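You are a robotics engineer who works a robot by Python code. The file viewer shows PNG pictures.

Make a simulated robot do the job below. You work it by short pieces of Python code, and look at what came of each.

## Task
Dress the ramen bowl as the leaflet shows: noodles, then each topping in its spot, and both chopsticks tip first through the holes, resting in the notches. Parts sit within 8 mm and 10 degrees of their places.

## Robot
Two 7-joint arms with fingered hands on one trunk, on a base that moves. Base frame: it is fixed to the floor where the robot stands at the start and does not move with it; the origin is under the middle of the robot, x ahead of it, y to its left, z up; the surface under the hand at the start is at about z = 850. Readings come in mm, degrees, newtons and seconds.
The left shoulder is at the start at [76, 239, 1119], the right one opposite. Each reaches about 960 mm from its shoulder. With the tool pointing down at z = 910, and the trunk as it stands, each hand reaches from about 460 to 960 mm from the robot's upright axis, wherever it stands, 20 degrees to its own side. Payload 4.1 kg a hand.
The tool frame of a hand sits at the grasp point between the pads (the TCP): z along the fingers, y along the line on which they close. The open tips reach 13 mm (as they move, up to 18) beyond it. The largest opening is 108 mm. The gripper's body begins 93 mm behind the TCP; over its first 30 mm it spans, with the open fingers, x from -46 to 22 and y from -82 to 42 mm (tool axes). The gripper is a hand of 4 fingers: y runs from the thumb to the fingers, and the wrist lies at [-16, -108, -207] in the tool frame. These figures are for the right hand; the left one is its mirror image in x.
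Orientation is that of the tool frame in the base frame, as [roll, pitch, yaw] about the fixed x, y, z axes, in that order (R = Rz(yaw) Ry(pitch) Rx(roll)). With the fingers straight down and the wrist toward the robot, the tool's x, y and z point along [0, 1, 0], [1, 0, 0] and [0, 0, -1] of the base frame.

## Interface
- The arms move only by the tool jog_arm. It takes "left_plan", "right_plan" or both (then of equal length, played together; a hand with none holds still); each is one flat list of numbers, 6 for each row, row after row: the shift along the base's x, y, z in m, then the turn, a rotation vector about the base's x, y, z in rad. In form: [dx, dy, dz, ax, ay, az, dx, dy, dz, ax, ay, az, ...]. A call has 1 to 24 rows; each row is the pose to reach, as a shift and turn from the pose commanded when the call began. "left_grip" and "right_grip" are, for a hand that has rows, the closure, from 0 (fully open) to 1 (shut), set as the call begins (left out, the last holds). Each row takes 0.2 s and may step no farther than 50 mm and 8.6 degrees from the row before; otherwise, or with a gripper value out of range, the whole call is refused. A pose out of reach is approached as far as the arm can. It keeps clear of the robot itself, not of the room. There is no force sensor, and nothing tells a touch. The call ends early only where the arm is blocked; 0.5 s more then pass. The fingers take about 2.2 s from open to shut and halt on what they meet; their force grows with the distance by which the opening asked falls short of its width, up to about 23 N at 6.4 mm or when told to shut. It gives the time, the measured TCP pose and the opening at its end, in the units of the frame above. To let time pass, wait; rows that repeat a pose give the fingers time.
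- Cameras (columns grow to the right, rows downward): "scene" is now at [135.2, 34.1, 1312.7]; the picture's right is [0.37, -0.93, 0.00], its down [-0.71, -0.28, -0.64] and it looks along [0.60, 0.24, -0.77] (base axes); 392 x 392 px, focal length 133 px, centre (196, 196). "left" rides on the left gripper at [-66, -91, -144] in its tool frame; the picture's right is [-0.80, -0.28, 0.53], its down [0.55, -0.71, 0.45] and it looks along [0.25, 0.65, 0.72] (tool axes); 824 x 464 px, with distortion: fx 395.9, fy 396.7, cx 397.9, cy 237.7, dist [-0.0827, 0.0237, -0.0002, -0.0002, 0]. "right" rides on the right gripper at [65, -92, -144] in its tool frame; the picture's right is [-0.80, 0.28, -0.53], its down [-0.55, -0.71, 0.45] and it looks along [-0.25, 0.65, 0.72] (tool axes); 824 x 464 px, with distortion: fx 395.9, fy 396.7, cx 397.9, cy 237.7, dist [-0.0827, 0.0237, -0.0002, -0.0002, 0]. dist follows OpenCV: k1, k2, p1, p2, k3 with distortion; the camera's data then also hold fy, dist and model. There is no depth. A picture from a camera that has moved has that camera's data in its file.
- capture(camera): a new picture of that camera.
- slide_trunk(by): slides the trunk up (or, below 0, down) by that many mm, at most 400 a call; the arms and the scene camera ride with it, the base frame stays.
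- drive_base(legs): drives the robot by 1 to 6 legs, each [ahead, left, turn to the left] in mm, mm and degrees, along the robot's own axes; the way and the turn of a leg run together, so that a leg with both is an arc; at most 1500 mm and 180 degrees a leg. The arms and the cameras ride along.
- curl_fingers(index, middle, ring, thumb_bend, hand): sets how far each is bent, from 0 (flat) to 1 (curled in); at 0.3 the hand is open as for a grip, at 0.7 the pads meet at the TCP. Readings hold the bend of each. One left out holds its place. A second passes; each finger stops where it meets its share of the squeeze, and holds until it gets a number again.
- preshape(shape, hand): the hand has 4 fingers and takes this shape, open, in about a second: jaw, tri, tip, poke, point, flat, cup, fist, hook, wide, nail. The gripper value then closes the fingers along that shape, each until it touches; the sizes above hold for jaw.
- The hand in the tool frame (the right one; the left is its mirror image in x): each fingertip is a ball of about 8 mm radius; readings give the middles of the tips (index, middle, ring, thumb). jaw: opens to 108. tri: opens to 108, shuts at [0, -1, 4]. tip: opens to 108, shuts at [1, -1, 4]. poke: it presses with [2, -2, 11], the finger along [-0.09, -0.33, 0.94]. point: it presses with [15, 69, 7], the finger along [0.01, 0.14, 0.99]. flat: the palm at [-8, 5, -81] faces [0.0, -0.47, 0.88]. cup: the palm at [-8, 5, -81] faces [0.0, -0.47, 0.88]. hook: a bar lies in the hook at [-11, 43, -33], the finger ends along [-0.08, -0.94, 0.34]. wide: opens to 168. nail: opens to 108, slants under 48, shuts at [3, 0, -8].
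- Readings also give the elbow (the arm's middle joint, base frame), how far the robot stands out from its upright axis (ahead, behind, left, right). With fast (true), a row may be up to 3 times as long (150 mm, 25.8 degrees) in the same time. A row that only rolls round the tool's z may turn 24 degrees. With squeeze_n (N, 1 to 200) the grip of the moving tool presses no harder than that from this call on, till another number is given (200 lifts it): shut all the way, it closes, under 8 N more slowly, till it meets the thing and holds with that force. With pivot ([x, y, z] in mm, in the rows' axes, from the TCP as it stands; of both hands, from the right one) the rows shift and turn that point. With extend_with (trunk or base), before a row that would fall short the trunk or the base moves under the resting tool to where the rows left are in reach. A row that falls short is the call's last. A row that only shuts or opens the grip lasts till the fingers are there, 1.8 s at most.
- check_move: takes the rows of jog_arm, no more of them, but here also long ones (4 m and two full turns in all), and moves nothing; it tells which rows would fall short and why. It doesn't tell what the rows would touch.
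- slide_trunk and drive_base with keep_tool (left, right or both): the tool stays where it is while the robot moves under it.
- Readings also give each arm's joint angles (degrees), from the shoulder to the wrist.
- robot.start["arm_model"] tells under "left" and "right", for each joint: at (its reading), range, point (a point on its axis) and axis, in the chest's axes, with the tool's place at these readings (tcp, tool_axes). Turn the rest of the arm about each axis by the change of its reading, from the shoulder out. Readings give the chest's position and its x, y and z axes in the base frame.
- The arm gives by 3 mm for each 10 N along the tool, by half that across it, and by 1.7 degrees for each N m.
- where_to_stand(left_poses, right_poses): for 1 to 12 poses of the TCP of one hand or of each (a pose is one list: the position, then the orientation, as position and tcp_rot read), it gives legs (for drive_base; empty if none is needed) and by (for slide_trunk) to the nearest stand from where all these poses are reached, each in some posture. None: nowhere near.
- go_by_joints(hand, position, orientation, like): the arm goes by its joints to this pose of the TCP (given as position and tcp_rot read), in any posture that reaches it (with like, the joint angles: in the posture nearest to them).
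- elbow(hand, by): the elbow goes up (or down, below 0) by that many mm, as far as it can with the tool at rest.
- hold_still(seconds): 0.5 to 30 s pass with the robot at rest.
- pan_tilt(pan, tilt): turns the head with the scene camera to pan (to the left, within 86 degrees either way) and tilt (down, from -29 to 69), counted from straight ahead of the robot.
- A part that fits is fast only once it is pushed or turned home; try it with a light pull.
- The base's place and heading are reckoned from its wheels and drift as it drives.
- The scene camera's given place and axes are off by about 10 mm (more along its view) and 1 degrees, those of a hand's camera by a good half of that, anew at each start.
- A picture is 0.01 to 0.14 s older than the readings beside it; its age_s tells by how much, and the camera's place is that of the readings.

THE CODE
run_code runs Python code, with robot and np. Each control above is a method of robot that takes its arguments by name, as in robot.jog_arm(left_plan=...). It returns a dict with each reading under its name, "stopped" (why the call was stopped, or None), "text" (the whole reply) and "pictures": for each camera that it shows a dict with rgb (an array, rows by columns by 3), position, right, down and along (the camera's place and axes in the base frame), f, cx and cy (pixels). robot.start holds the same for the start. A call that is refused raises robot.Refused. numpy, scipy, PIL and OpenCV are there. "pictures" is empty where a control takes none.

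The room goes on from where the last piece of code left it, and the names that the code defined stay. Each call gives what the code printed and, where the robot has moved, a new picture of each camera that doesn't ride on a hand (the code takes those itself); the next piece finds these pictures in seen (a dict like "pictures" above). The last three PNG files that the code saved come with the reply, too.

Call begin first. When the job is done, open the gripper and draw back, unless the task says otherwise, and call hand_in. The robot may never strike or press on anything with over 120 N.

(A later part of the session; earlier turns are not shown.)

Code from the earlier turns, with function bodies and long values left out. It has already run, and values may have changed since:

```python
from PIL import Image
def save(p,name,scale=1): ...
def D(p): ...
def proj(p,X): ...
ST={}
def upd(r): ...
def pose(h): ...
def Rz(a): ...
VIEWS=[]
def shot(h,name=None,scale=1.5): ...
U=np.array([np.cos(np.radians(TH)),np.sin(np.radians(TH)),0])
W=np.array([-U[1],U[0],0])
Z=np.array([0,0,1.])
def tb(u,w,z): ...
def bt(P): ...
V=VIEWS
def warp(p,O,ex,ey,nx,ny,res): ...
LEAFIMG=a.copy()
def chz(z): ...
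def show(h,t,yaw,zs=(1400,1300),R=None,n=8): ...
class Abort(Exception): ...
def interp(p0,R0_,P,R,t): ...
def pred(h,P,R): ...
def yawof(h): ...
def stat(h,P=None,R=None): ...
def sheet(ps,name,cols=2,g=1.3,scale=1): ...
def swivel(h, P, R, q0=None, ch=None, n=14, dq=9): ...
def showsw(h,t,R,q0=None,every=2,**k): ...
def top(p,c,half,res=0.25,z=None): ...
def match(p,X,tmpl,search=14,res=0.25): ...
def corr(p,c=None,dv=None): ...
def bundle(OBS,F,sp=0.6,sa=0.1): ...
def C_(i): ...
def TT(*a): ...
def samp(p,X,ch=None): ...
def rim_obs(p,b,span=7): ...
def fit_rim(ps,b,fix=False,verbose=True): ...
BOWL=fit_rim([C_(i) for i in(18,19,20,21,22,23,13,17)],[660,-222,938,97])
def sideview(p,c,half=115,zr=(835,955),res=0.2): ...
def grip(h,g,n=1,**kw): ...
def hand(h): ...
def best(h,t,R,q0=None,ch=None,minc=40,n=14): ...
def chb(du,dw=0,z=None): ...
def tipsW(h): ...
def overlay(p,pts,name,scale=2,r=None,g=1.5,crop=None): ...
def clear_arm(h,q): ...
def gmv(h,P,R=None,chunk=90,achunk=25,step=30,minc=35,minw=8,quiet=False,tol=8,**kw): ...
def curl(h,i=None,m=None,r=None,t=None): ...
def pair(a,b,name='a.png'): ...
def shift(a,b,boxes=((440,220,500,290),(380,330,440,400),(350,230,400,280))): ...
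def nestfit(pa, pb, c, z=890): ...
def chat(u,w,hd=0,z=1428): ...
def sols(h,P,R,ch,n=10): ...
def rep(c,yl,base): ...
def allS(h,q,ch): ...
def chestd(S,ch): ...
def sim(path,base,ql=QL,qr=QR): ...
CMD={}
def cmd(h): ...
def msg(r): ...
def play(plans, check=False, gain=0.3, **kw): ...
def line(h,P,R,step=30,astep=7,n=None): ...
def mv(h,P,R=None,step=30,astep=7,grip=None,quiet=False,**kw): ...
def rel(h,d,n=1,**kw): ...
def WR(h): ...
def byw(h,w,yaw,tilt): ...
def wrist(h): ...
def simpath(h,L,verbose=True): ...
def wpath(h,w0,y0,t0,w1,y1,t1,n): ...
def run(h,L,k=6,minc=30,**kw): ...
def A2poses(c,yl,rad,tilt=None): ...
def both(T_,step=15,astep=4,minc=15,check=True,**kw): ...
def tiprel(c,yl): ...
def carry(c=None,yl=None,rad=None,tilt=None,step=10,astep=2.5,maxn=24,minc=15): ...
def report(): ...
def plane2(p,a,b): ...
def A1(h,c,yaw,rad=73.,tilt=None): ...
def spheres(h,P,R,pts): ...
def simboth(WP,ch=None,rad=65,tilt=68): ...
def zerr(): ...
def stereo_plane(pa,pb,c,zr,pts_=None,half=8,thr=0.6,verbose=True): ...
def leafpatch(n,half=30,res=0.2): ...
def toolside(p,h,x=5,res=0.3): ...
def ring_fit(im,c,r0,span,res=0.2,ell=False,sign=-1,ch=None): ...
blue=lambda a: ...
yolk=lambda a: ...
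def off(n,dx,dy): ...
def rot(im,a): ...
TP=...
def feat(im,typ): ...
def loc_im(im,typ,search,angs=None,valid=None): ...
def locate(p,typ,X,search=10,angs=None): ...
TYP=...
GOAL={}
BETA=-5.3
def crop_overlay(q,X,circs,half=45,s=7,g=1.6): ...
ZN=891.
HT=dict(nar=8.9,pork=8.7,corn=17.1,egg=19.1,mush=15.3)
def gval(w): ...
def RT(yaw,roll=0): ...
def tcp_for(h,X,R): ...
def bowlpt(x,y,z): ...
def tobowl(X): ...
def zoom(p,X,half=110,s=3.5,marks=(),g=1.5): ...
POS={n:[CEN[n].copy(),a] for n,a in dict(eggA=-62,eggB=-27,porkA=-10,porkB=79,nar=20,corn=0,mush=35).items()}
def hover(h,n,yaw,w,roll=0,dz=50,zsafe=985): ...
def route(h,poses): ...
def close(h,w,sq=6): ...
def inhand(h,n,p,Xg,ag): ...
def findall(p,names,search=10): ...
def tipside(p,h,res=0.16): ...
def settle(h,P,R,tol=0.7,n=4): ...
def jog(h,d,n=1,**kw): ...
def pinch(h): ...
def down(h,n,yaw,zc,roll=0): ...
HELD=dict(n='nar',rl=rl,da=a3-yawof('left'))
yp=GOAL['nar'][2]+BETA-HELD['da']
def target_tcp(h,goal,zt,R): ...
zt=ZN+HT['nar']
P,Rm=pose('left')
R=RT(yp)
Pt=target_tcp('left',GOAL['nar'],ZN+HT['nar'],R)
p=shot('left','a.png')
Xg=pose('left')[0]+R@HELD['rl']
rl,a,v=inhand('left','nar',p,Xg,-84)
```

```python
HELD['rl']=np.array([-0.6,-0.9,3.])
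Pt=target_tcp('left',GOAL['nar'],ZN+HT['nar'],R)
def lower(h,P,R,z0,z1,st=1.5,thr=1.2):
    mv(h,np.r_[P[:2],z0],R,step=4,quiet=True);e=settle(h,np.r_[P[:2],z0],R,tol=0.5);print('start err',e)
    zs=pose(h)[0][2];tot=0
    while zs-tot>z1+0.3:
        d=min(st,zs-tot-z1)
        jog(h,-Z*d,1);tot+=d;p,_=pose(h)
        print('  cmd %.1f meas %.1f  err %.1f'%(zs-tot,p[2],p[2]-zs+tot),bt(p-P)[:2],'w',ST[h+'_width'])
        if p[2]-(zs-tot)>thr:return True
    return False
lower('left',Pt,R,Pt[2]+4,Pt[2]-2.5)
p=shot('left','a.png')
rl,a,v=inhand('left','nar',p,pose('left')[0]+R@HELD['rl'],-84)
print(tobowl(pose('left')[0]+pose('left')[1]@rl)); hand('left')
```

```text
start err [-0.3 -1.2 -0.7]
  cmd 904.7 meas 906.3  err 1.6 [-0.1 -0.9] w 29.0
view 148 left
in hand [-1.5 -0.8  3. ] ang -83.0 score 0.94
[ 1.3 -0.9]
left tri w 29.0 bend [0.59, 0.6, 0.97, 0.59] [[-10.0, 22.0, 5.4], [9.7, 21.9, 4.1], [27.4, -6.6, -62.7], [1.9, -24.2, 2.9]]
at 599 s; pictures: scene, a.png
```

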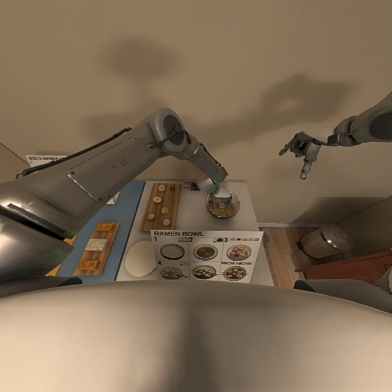

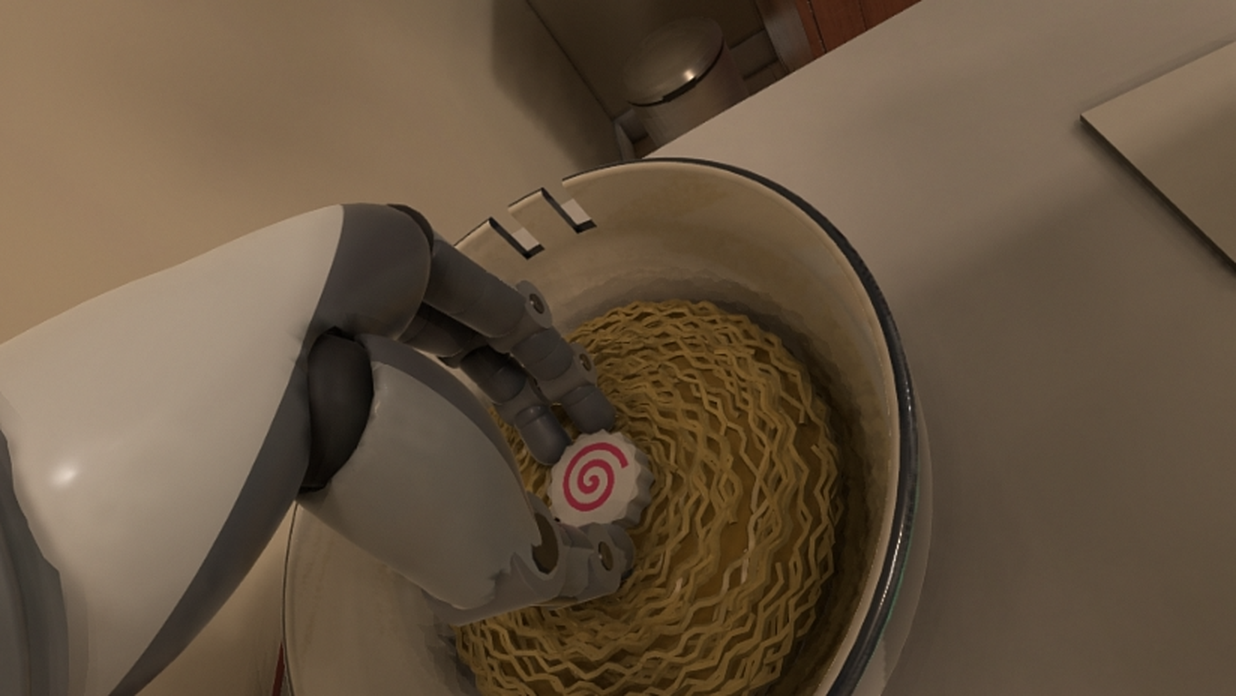

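```python
for i in range(2):
    jog('left',-Z*1.5,1);upd(robot.hold_still(seconds=0.5));print(bt(pose('left')[0]));hand('left')
p=shot('left','a.png')
rl,a,v=inhand('left','nar',p,pose('left')[0]+R@HELD['rl'],-84)
```

```text
[ 657.5 -230.   906.2]
left tri w 29.4 bend [0.59, 0.6, 0.97, 0.59] [[-10.1, 21.6, 4.5], [9.7, 21.9, 4.1], [27.4, -6.6, -62.7], [2.2, -25.1, 3.1]]
[ 657.5 -230.4  906. ]
left tri w 29.9 bend [0.59, 0.6, 0.97, 0.58] [[-10.1, 21.6, 4.5], [9.7, 21.9, 4.1], [27.4, -6.6, -62.7], [2.2, -25.1, 3.1]]
view 149 left
in hand [-0.9 -2.5  3. ] ang -83.0 score 0.94
at 601 s; pictures: scene, a.png
```

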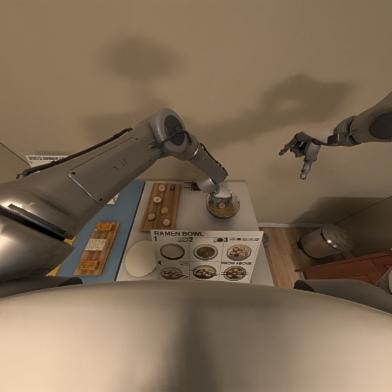

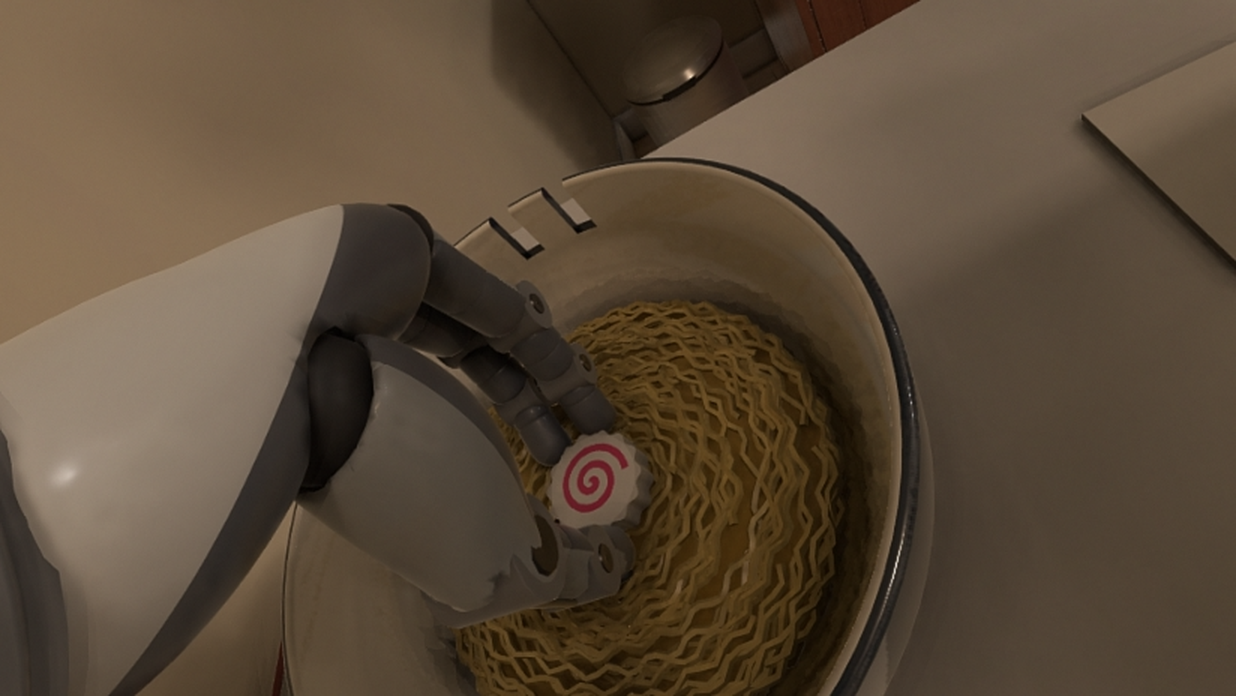

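```python
ZN=894.3
CMD.clear()
jog('left',Z*0.8,1);print(bt(pose('left')[0]))
grip('left',gval(44),n=3,squeeze_n=200);hand('left')
P0=pose('left')[0]
mv('left',P0+Z*25,R,step=6)
p=shot('left','a.png')
Xn,a,v=locate(p,'nar' if 'nar' in TP else TYP['nar'],bowlpt(0,0,ZN+HT['nar']),angs=-85+np.array([-10,0,10]));print(tobowl(Xn),a-BETA,v)
```

```text
[ 658.1 -229.8  907. ]
left tri w 40.1 bend [0.53, 0.57, 0.97, 0.59] [[-8.1, 29.8, 4.4], [10.5, 26.2, 3.7], [26.7, -8.3, -62.4], [0.2, -18.0, 1.5]]
left [ 658.4 -227.8  925.6] yaw -78.0 err [-1.3  2.9 -6. ] 0.3deg w 43.8 q [  97   -2 -132   67 -152   -6  -90] elb [ 554.   22. 1426.] clr (118, 202) chest 1421.8
view 150 left
[ 4.6 -0.8] -77.7 0.9832158088684082
at 605 s; pictures: scene, a.png
```

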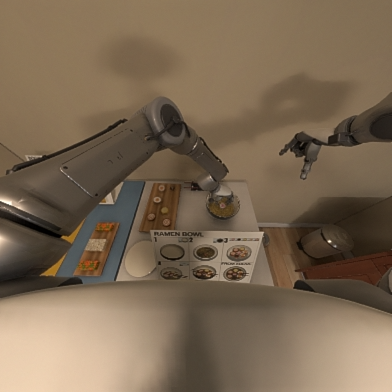

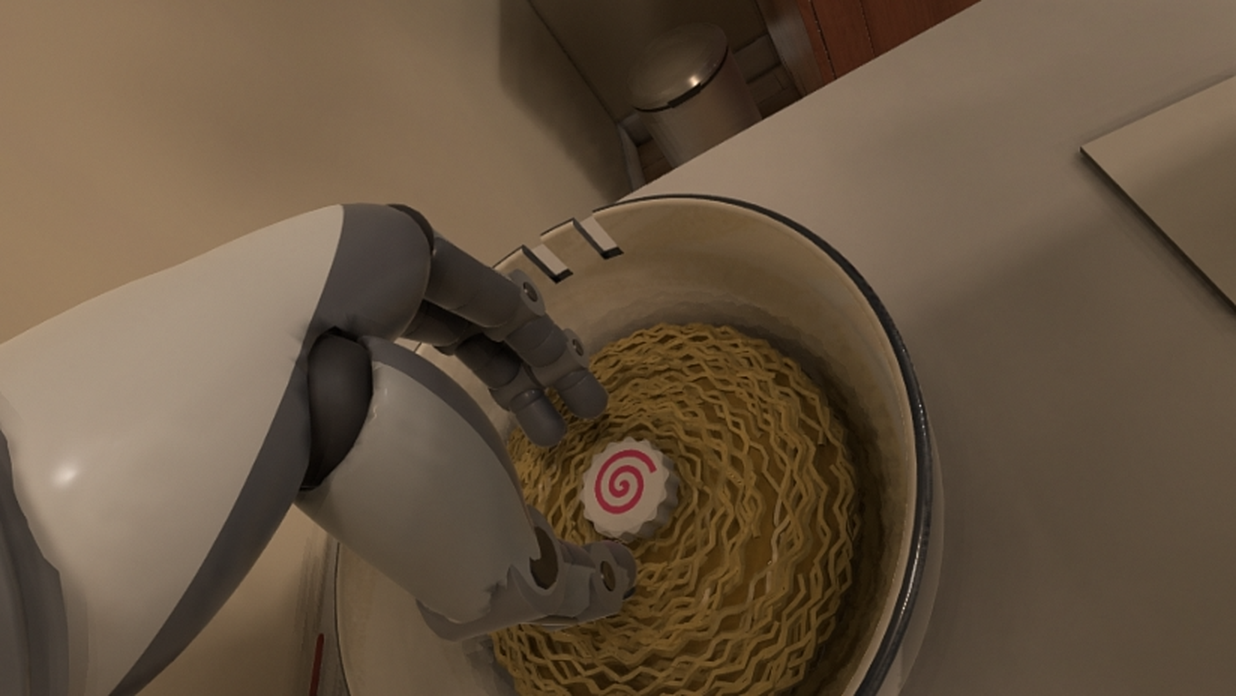

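```python
gmv('left',np.r_[pose('left')[0][:2],975],R,step=15)
p1=shot('left')
gmv('left',tb(640,-225,990),RT(-35),achunk=15)
p2=shot('left')
gmv('left',tb(640,-225,990),RT(5),achunk=15)
p3=shot('left')
for z in (901,903.2,905):
  for q in (V[150] if 0 else VIEWS[150],p1,p2,p3):
    Xn,a,v=locate(q,TYP['nar'],bowlpt(3,0,z),angs=-83+np.array([-10,0,10]));print(z,q['id'],tobowl(Xn),a-BETA,'%.2f'%v)
print(fit_rim([corr(q) for q in (p1,p2,p3)],BOWL,fix=True))
sheet([p1,p2,p3],'a.png')
```

```text
left [ 657.7 -226.6  971.1] yaw -78.6 err [-0.8  1.2 -3.9] 0.4deg w 43.8 q [ 104    1 -131   73 -150   -6  -90] elb [ 556.   23. 1474.] clr (109, 204) chest 1421.8
view 151 left
left [ 639.2 -224.   988.2] yaw -35.3 err [-0.8  1.  -1.8] 0.3deg w 43.8 q [  95    8 -112   85 -134   41  -87] elb [ 576.   81. 1443.] clr (61, 208) chest 1424.2
view 152 left
left [ 641.2 -224.4  990.4] yaw 4.9 err [1.2 0.6 0.4] 0.5deg w 43.8 q [  92    1 -106   78 -125   69  -63] elb [ 559.   39. 1409.] clr (57, 211) chest 1423.7
view 153 left
901 150 [5.7 0.2] -74.7 0.98
901 151 [5.  1.4] -76.7 0.99
901 152 [3.7 2.2] -75.7 0.93
901 153 [3.5 1. ] -76.7 0.96
903.2 150 [ 4.9 -0.7] -78.7 0.98
903.2 151 [4.2 0.4] -77.7 0.99
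903.2 152 [3.8 0.7] -76.7 0.93
903.2 153 [4.2 0.1] -77.7 0.96
905 150 [ 4.1 -1.7] -79.7 0.98
905 151 [ 3.6 -0.2] -79.7 0.99
905 152 [ 3.9 -0.2] -78.7 0.93
905 153 [ 4.9 -0.7] -78.7 0.96
rim [657.91, -227.46, 942.61, 95.98] 105 mad 0.21
[ 657.9 -227.5  942.6   96. ]
at 613 s; pictures: scene, a.png
```

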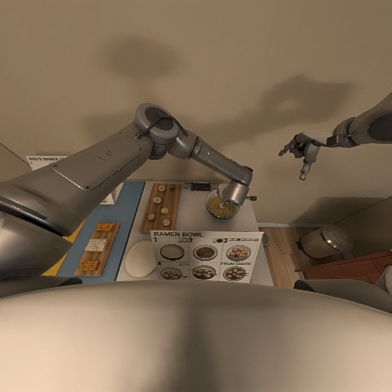

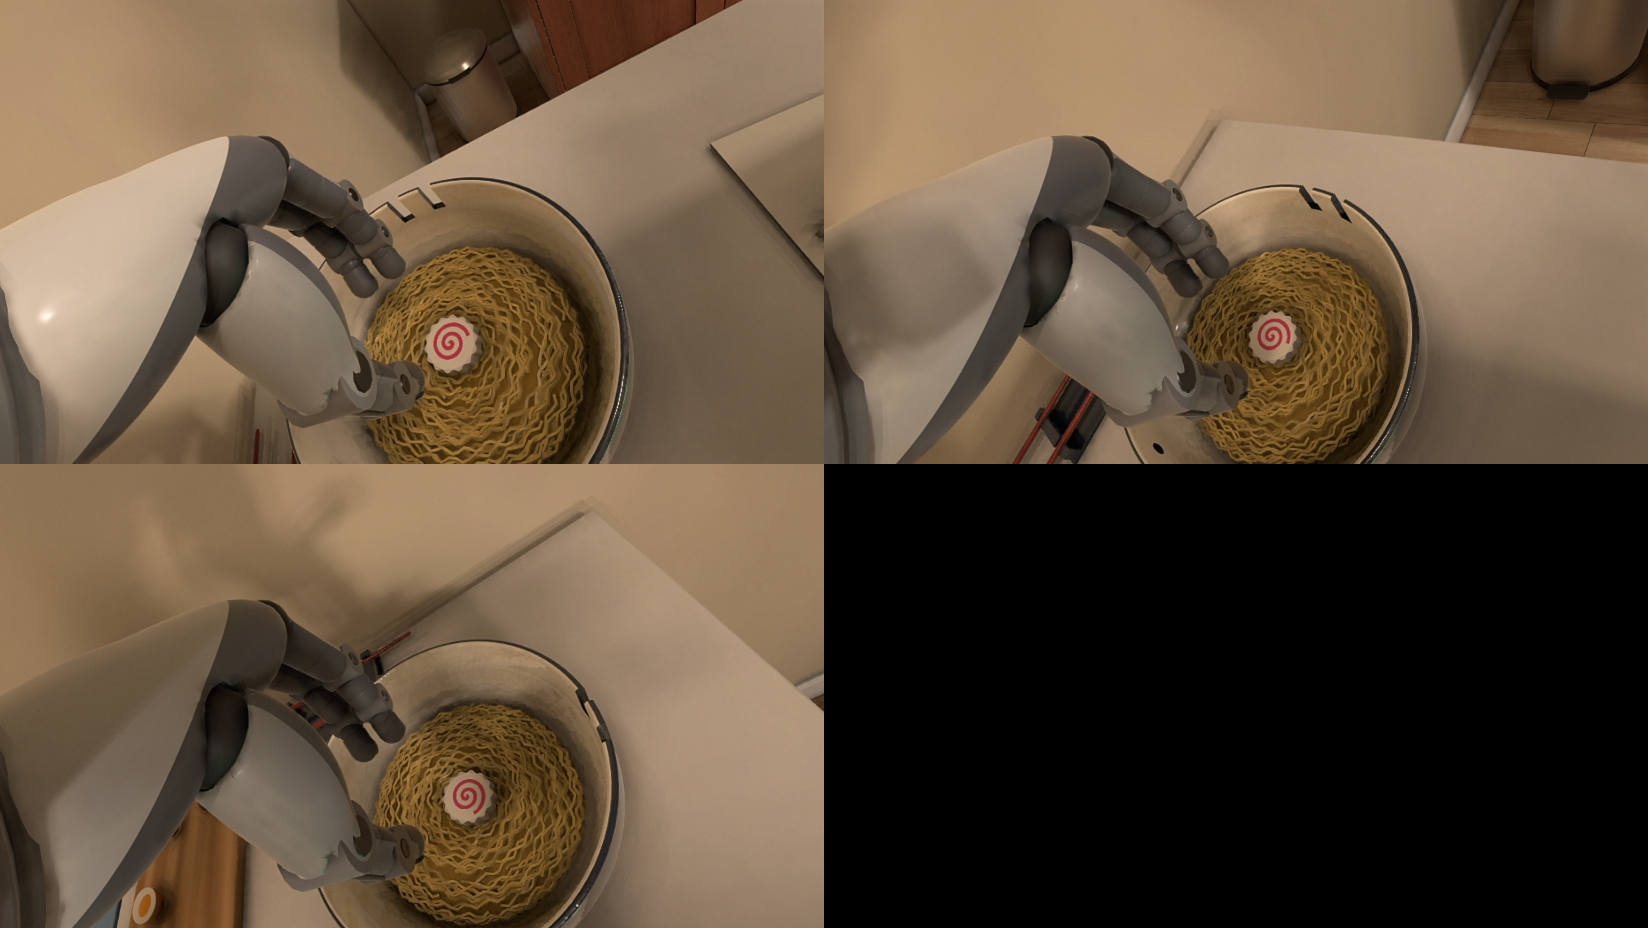

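```python
BOWL=np.array([657.4,-227.8,942.6,96.])
Xn=np.mean([locate(q,TYP['nar'],bowlpt(4,0,903.2),angs=-83+np.array([-10,0,10]))[0] for q in (p1,p2,p3)],0);print(tobowl(Xn))
R=RT(-35)
gmv('left',tcp_for('left',np.r_[Xn[:2],985],R),R,achunk=15)
gmv('left',tcp_for('left',np.r_[Xn[:2],925],R),R,chunk=30,step=15)
print(settle('left',tcp_for('left',np.r_[Xn[:2],925],R),R))
p=shot('left','a.png')
X2,a,v=locate(p,TYP['nar'],Xn,angs=-83+np.array([-10,0,10]));print(tobowl(X2),a,v);hand('left')
```

```text
[ 4.5 -0.3]
left [ 657.7 -233.1  989. ] yaw -35.3 err [0.5 0.3 0.4] 0.4deg w 43.8 q [  94    8 -111   80 -131   39  -92] elb [ 570.   83. 1436.] clr (78, 191) chest 1423.7
left [ 656.9 -234.   927.7] yaw -35.0 err [-0.3 -0.6 -0.9] 0.1deg w 43.8 q [  87    4 -113   74 -136   37  -91] elb [ 563.   72. 1384.] clr (81, 190) chest 1423.7
[-0.7  0.5  0. ]
view 154 left
[ 4.3 -0.9] -83.0 0.8721250295639038
left tri w 43.8 bend [0.54, 0.54, 0.95, 0.54] [[-8.1, 29.8, 4.4], [8.8, 29.3, 3.6], [27.0, -7.9, -59.7], [1.6, -29.4, 2.7]]
at 620 s; pictures: scene, a.png
```

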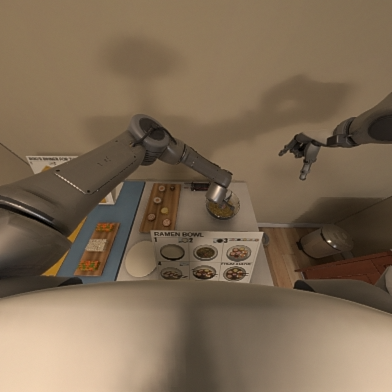

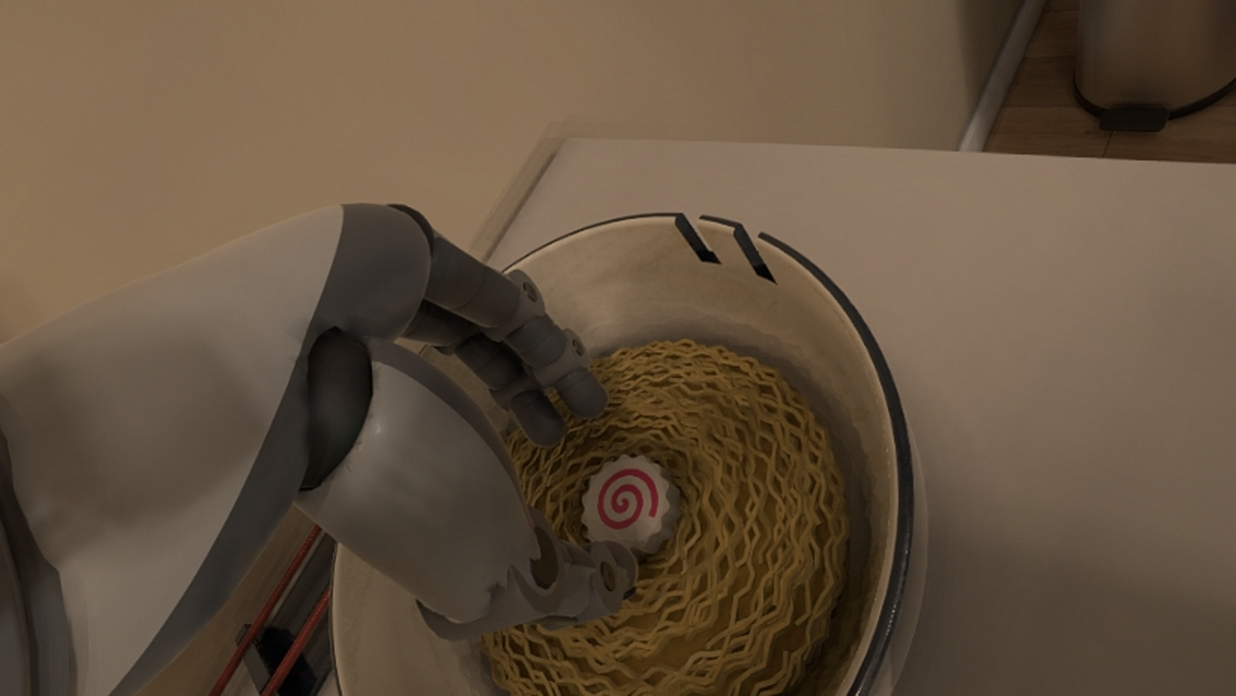

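```python
P=tcp_for('left',np.r_[Xn[:2],900],R);P[2]=908.5
mv('left',P+Z*3,R,step=6);print(settle('left',P+Z*3,R))
jog('left',-Z*(pose('left')[0][2]-907.2),2);stat('left')
close('left',33,sq=2)
p=shot('left','a.png')
X2,a,v=locate(p,TYP['nar'],Xn,angs=-83+np.array([-10,0,10]));print(tobowl(X2),a,v)
```

```text
left [ 656.5 -234.5  911.5] yaw -35.0 err [-0.7 -1.1  0. ] 0.1deg w 43.8 q [  86    3 -113   71 -137   36  -91] elb [ 559.   67. 1368.] clr (81, 190) chest 1423.7
[-0.2  1.7 -0.2]
left [ 657.2 -233.9  909.2] yaw -35.0  w 43.8 q [  85    3 -114   71 -137   36  -91] elb [ 562.   71. 1367.] clr (82, 189) chest 1423.7
left tri w 32.6 bend [0.58, 0.59, 0.98, 0.57] [[-9.0, 23.9, 4.7], [8.4, 22.7, 4.3], [26.9, -7.9, -64.1], [1.7, -24.5, 2.9]]
view 155 left
[ 4.6 -1.1] -83.0 0.8589749336242676
at 626 s; pictures: scene, a.png
```

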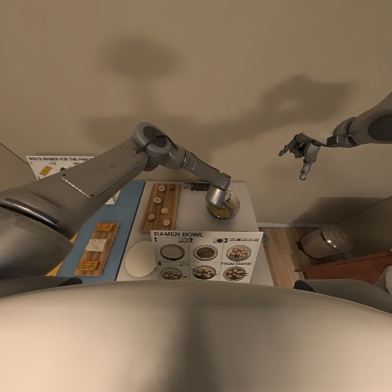

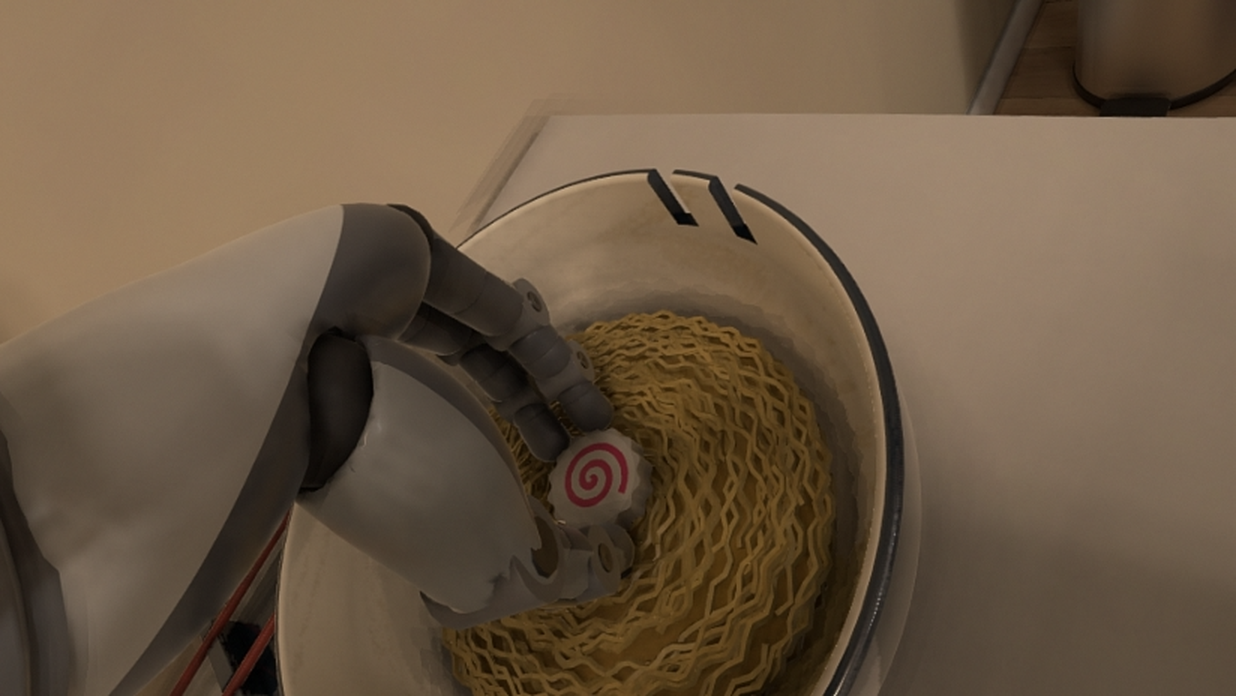

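```python
d=bowlpt(0,0,0)-bowlpt(4.6,-1.0,0)
P0,R0=pose('left');CMD.clear()
mv('left',P0+d+Z*0.5,Rz(-1.5)@R0,step=1.5);print(settle('left',P0+d,Rz(-1.5)@R0))
p=shot('left','a.png')
X2,a,v=locate(p,TYP['nar'],bowlpt(0,0,903.2),angs=-83+np.array([-10,0,10]));print(tobowl(X2),a,v);hand('left');stat('left')
```

```text
left [ 659.2 -228.   907.9] yaw -36.2 err [ 0.6  1.4 -1.9] 0.5deg w 32.6 q [  85    4 -114   71 -138   35  -92] elb [ 563.   73. 1367.] clr (85, 188) chest 1423.7
[-1.1  0.3 -0.3]
view 156 left
[2.6 1.1] -79.0 0.8440694212913513
left tri w 29.0 bend [0.58, 0.59, 0.98, 0.59] [[-9.1, 22.6, 5.2], [8.4, 22.7, 4.3], [26.9, -7.9, -64.1], [2.2, -24.8, 3.4]]
left [ 657.6 -229.1  909. ] yaw -36.2  w 29.0 q [  85    4 -114   72 -138   35  -92] elb [ 562.   71. 1369.] clr (84, 189) chest 1423.7
at 629 s; pictures: scene, a.png
```

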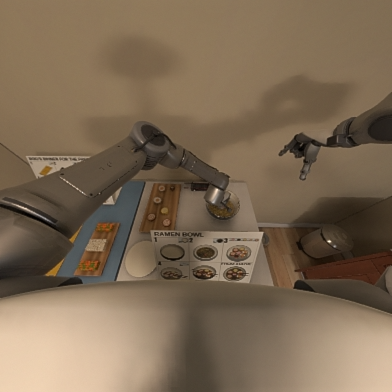

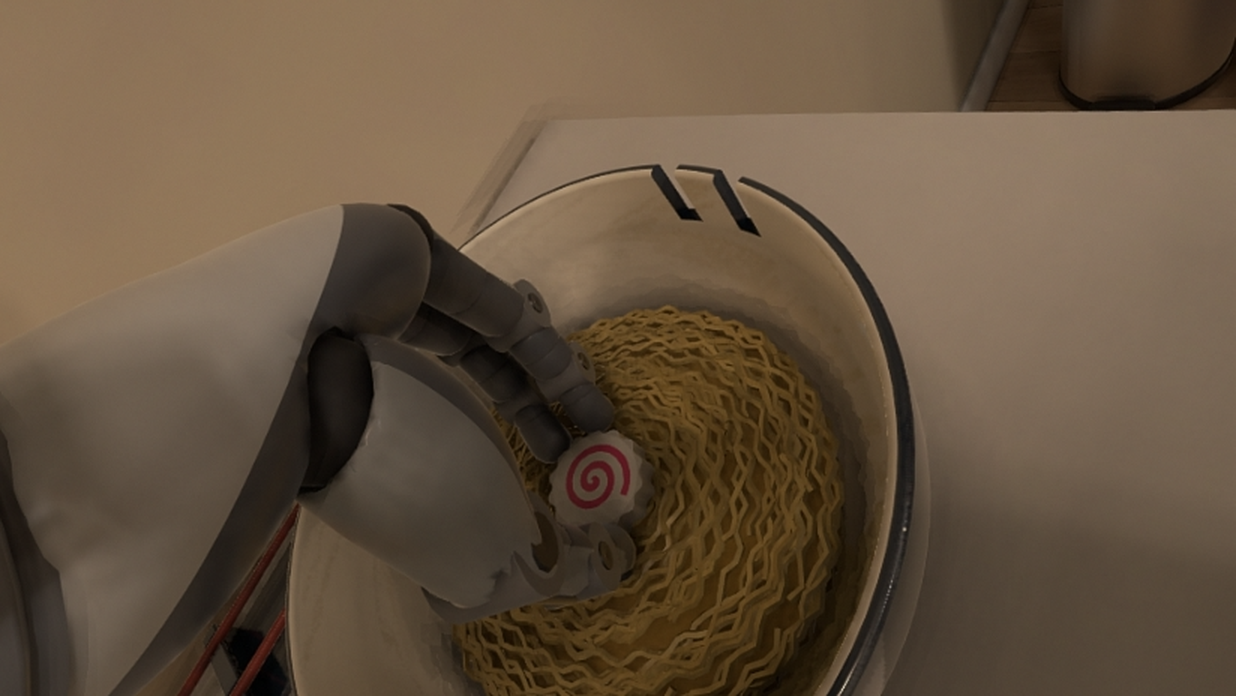

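```python
P0,R0=pose('left');CMD.clear()
mv('left',P0+Z*4,R0,step=2);print(settle('left',P0+Z*4,R0))
p=shot('left')
dz=pose('left')[0][2]-P0[2]
X2,a,v=locate(p,TYP['nar'],bowlpt(2,1,903.2+dz),angs=-80+np.array([-10,0,10]));print(tobowl(X2),a,v)
P1,R1=pose('left')
d=bowlpt(0,0,0)-np.r_[X2[:2],0];Rn=Rz(-85.3-a)@R1
mv('left',P1+d,Rn,step=3);print(settle('left',P1+d,Rn))
Pn=P1+d;Pn[2]=P0[2]-0.5
mv('left',Pn,Rn,step=2);print(settle('left',Pn,Rn,n=2))
p=shot('left','a.png')
X2,a,v=locate(p,TYP['nar'],bowlpt(0,0,903.2),angs=-83+np.array([-10,0,10]));print(tobowl(X2),a,v);hand('left');stat('left')
```

```text
left [ 658.1 -229.9  914. ] yaw -36.2 err [ 0.6 -0.8  1. ] 0.1deg w 29.3 q [  86    4 -114   72 -137   35  -92] elb [ 566.   72. 1371.] clr (83, 190) chest 1423.7
[0.5 0.3 0.4]
view 157 left
[1.4 1.2] -80.0 0.8542945384979248
left [ 657.8 -227.3  913.4] yaw -42.0 err [0.9 0.1 0. ] 0.4deg w 31.7 q [  87    4 -115   72 -136   30  -96] elb [ 568.   74. 1378.] clr (91, 191) chest 1423.7
[ 0.3 -0.2 -0.1]
left [ 656.1 -227.1  908. ] yaw -41.9 err [-0.8  0.3 -0.5] 0.4deg w 29.8 q [  86    4 -115   71 -137   30  -96] elb [ 562.   76. 1371.] clr (91, 192) chest 1423.7
[ 0.7 -0.5 -0.9]
view 158 left
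[ 0.4 -0.6] -88.0 0.8191049695014954
left tri w 30.6 bend [0.58, 0.59, 0.98, 0.58] [[-9.1, 22.6, 5.2], [8.4, 22.7, 4.3], [26.9, -7.9, -64.1], [1.9, -23.6, 2.9]]
left [ 657.7 -227.9  907.6] yaw -41.4  w 30.6 q [  86    4 -115   71 -136   30  -96] elb [ 569.   73. 1373.] clr (92, 190) chest 1423.7
at 637 s; pictures: scene, a.png
```

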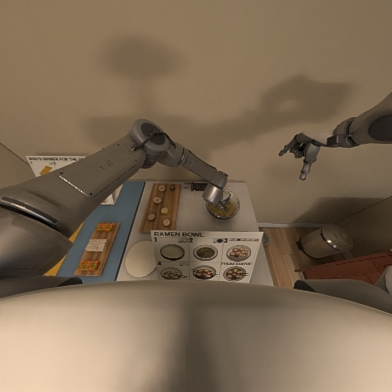

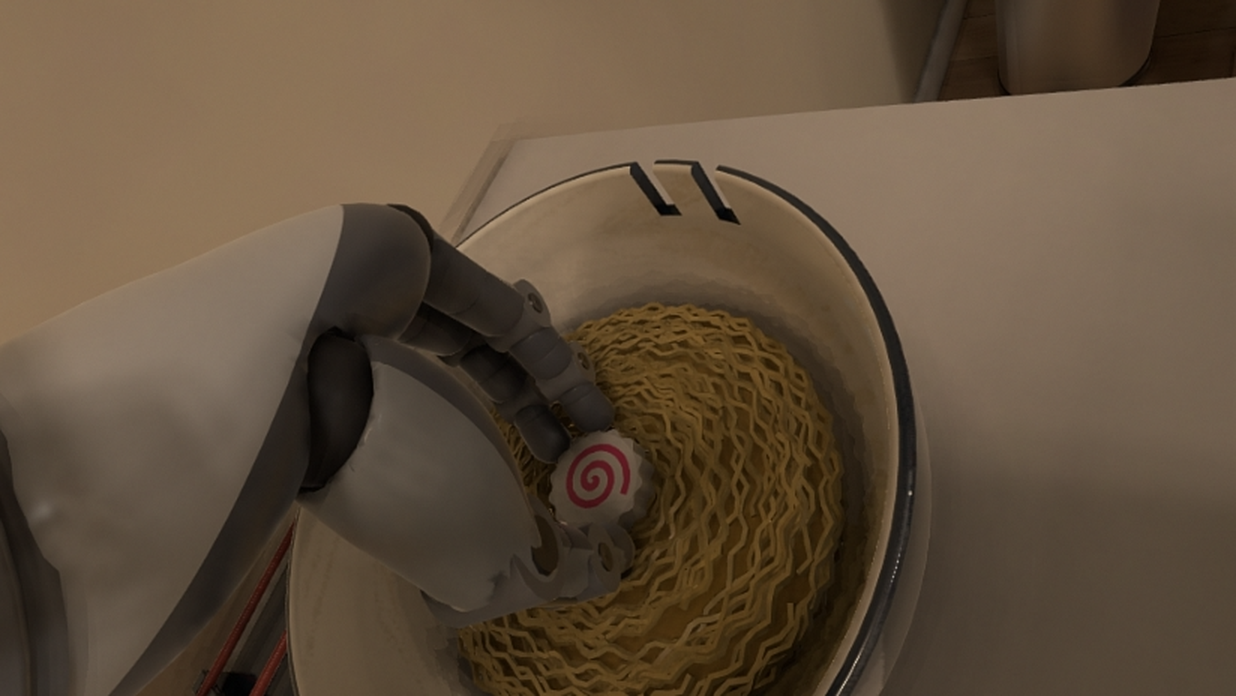

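```python
grip('left',gval(43),n=1);hand('left');upd(robot.hold_still(seconds=0.8));hand('left')
P0,R0=pose('left');CMD.clear()
mv('left',P0+Z*25,R0,step=6)
gmv('left',P0+Z*75,R0,step=15)
p=shot('left','a.png')
X2,a,v=locate(p,TYP['nar'],bowlpt(0,0,903.2),angs=-83+np.array([-10,0,10]));print(tobowl(X2),a-BETA,v);hand('left')
```

```text
left tri w 40.9 bend [0.54, 0.54, 0.96, 0.55] [[-10.1, 29.0, 5.1], [9.2, 30.7, 3.7], [26.7, -7.7, -60.9], [2.2, -29.9, 2.6]]
left tri w 41.2 bend [0.54, 0.54, 0.95, 0.55] [[-10.1, 29.0, 5.1], [9.2, 30.7, 3.7], [27.9, -7.6, -59.7], [2.2, -29.9, 2.6]]
left [ 658.  -228.2  933.8] yaw -41.3 err [ 0.4 -0.3  1.2] 0.2deg w 41.2 q [  89    6 -114   74 -135   31  -96] elb [ 566.   75. 1392.] clr (88, 190) chest 1423.7
left [ 656.9 -227.6  982.2] yaw -41.3 err [-0.6  0.3 -0.4] 0.2deg w 41.2 q [  95    9 -113   80 -130   32  -96] elb [ 576.   84. 1439.] clr (79, 191) chest 1423.7
view 159 left
[ 1.9 -1. ] -83.7 0.975470244884491
left tri w 41.2 bend [0.54, 0.54, 0.95, 0.55] [[-10.1, 29.0, 5.1], [9.2, 30.7, 3.7], [27.9, -7.6, -59.7], [2.2, -29.9, 2.6]]
at 642 s; pictures: scene, a.png
```

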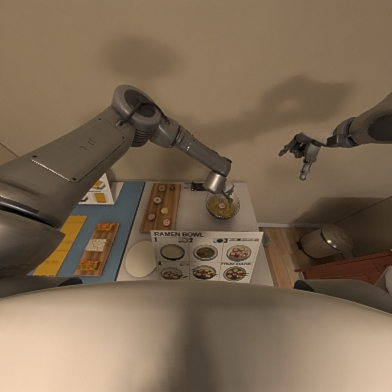

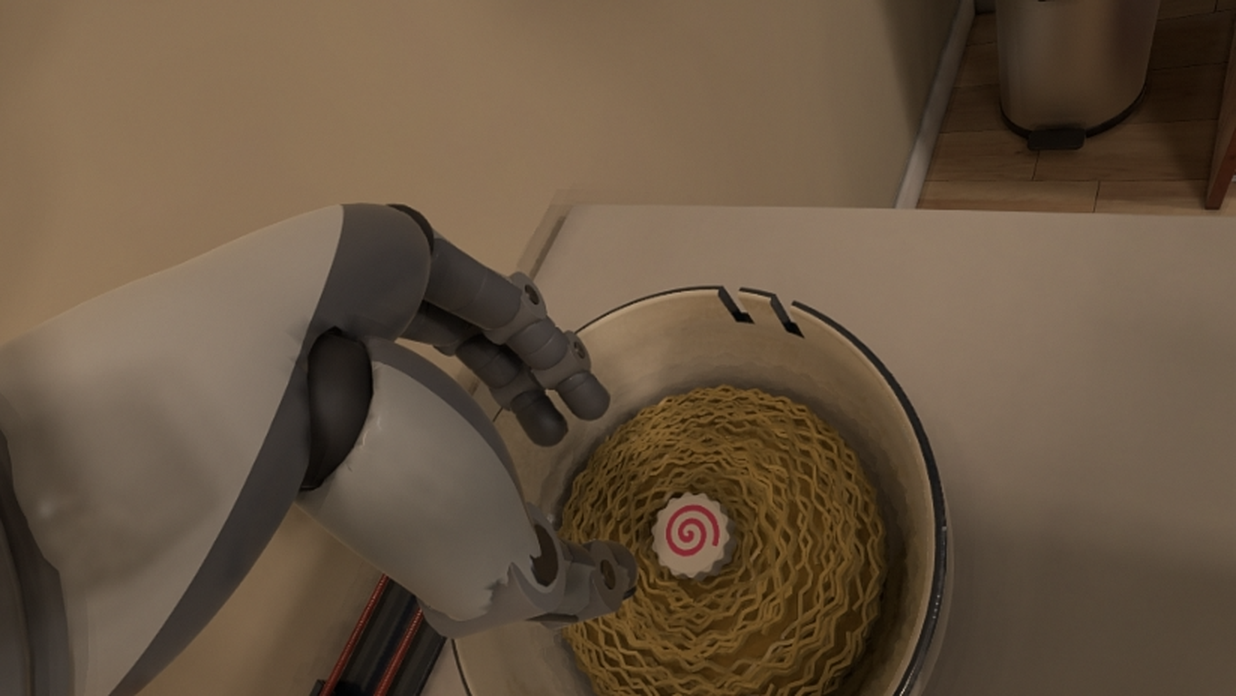

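```python
print(type(LEAFIMG),getattr(LEAFIMG,'shape',None))
im=Image.fromarray(np.clip(LEAFIMG,0,255).astype(np.uint8));im.thumbnail((1800,1800));im.save('a.png')
```

```text
<class 'numpy.ndarray'> (1000, 1000, 3)
at 642 s; pictures: a.png
```

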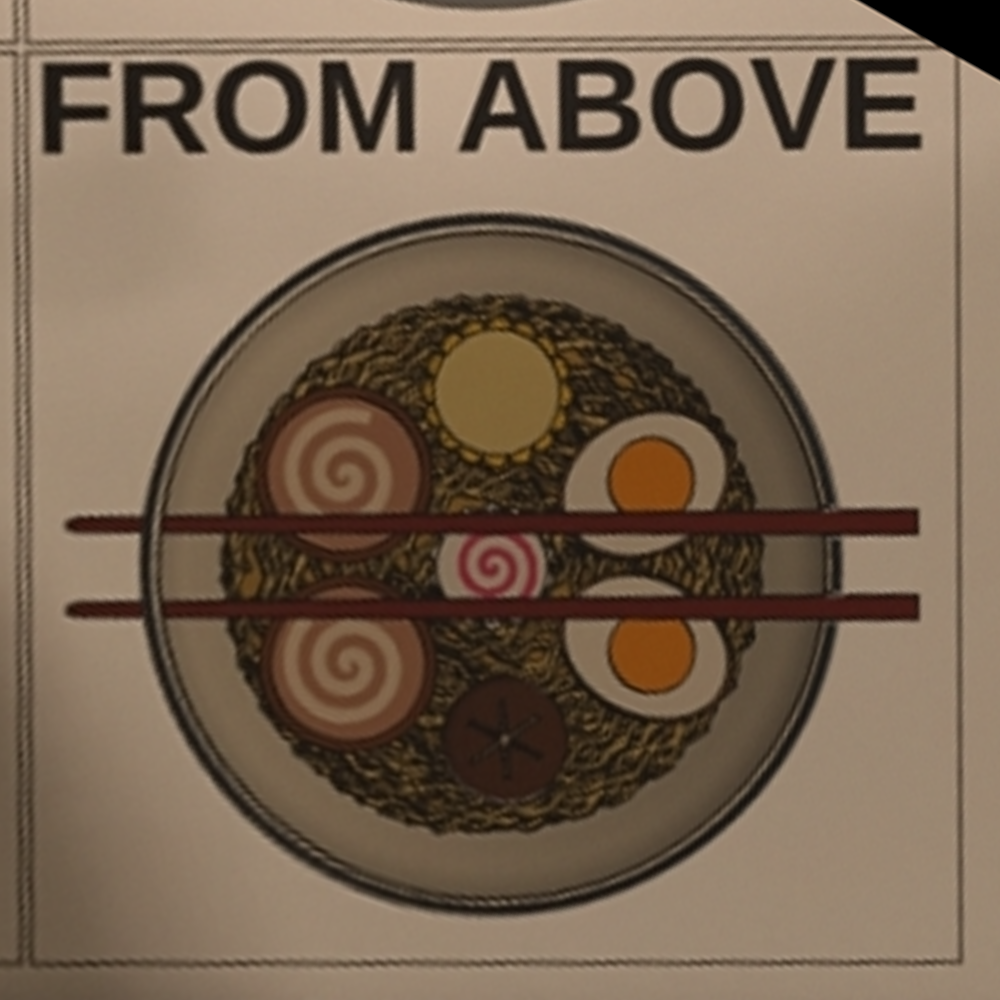

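```python
C=tb(350,-113,991);n=np.cross(W,(tb(434,0,1128)-tb(266,0,854)));n/=np.linalg.norm(n)
if n@U>0:n=-n
sc=[]
for p in VIEWS:
    try:
        q=corr(p);d=np.array(q['position'])-C
        if d@n<50 or -d@np.array(q['along'])<0:continue
        uv=proj(q,C)[0];H,Wd=q['rgb'].shape[:2]
        if 0<uv[0]<Wd and 0<uv[1]<H: sc.append((q['f']*(d@n)/np.linalg.norm(d)**2,p['id'],p['cam']))
    except Exception as e: pass
sc.sort(reverse=True);print(sc[:10])
e2=(tb(266,0,854)-tb(434,0,1128));e2/=np.linalg.norm(e2)
ims=[warp(corr(VIEWS[i]),tb(434,105,1128)-e2*10,-W,e2,880,690,0.5) for _,i,_ in sc[:4]]
sheet(ims,'a.png')
```

```text
[(np.float64(1.2583072317867114), 2, 'left'), (np.float64(1.2337520446088217), 5, 'left'), (np.float64(1.084292069440719), 4, 'left'), (np.float64(1.0809450124181994), 3, 'left'), (np.float64(0.15766762489563954), 9, 'scene'), (np.float64(0.1556258337730101), 63, 'scene')]
at 642 s; pictures: a.png
```

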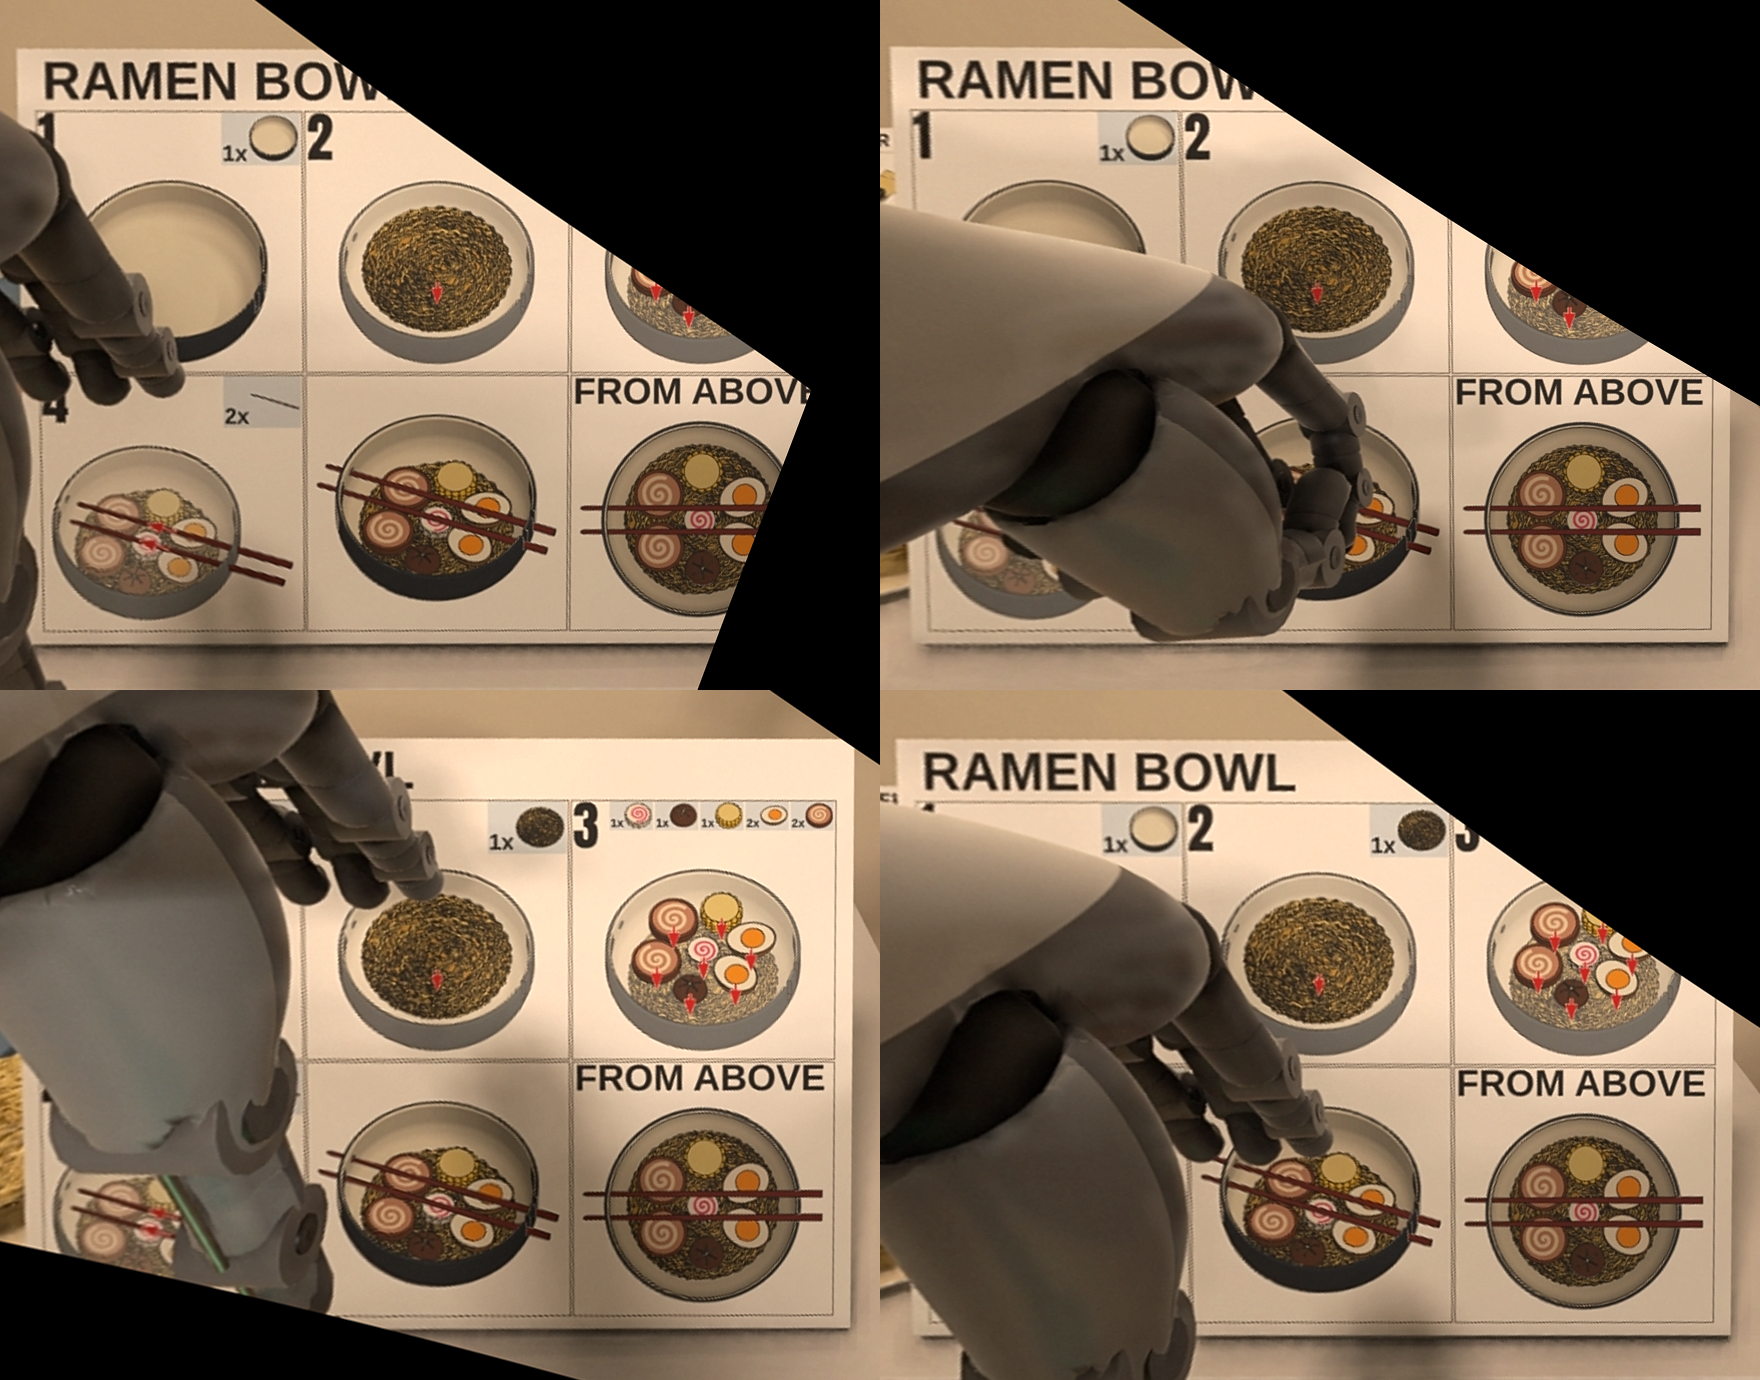

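```python
PLACED={'nar':(1.9,-1.0)}
gmv('left',tb(680,-150,990),RT(-15),achunk=15)
p=hover('left','mush',0,46,dz=45)
save(p,'a.png',1.5);hand('left')
```

```text
left [ 680.9 -149.7  992.7] yaw -15.1 err [0.9 0.3 2.7] 0.4deg w 41.5 q [  92   16 -110   89 -135   52  -76] elb [ 582.  133. 1436.] clr (99, 168) chest 1422.1
left [816.6  90.9 929. ] yaw -0.1 err [-0.  -1.9  0.6] 0.2deg w 43.9 q [  82   32 -118   70 -131   32  -86] elb [ 573.  266. 1403.] clr (207, 33) chest 1427.4
view 160 left
mush at [814.2  93.3 879.8] ang 34.5 score 0.89 moved [-1.5 -0.   0. ]
left tri w 43.9 bend [0.53, 0.53, 0.95, 0.53] [[-9.4, 30.4, 5.3], [8.5, 31.2, 4.8], [27.9, -7.6, -59.7], [3.3, -30.3, 2.5]]
at 650 s; pictures: scene, a.png
```

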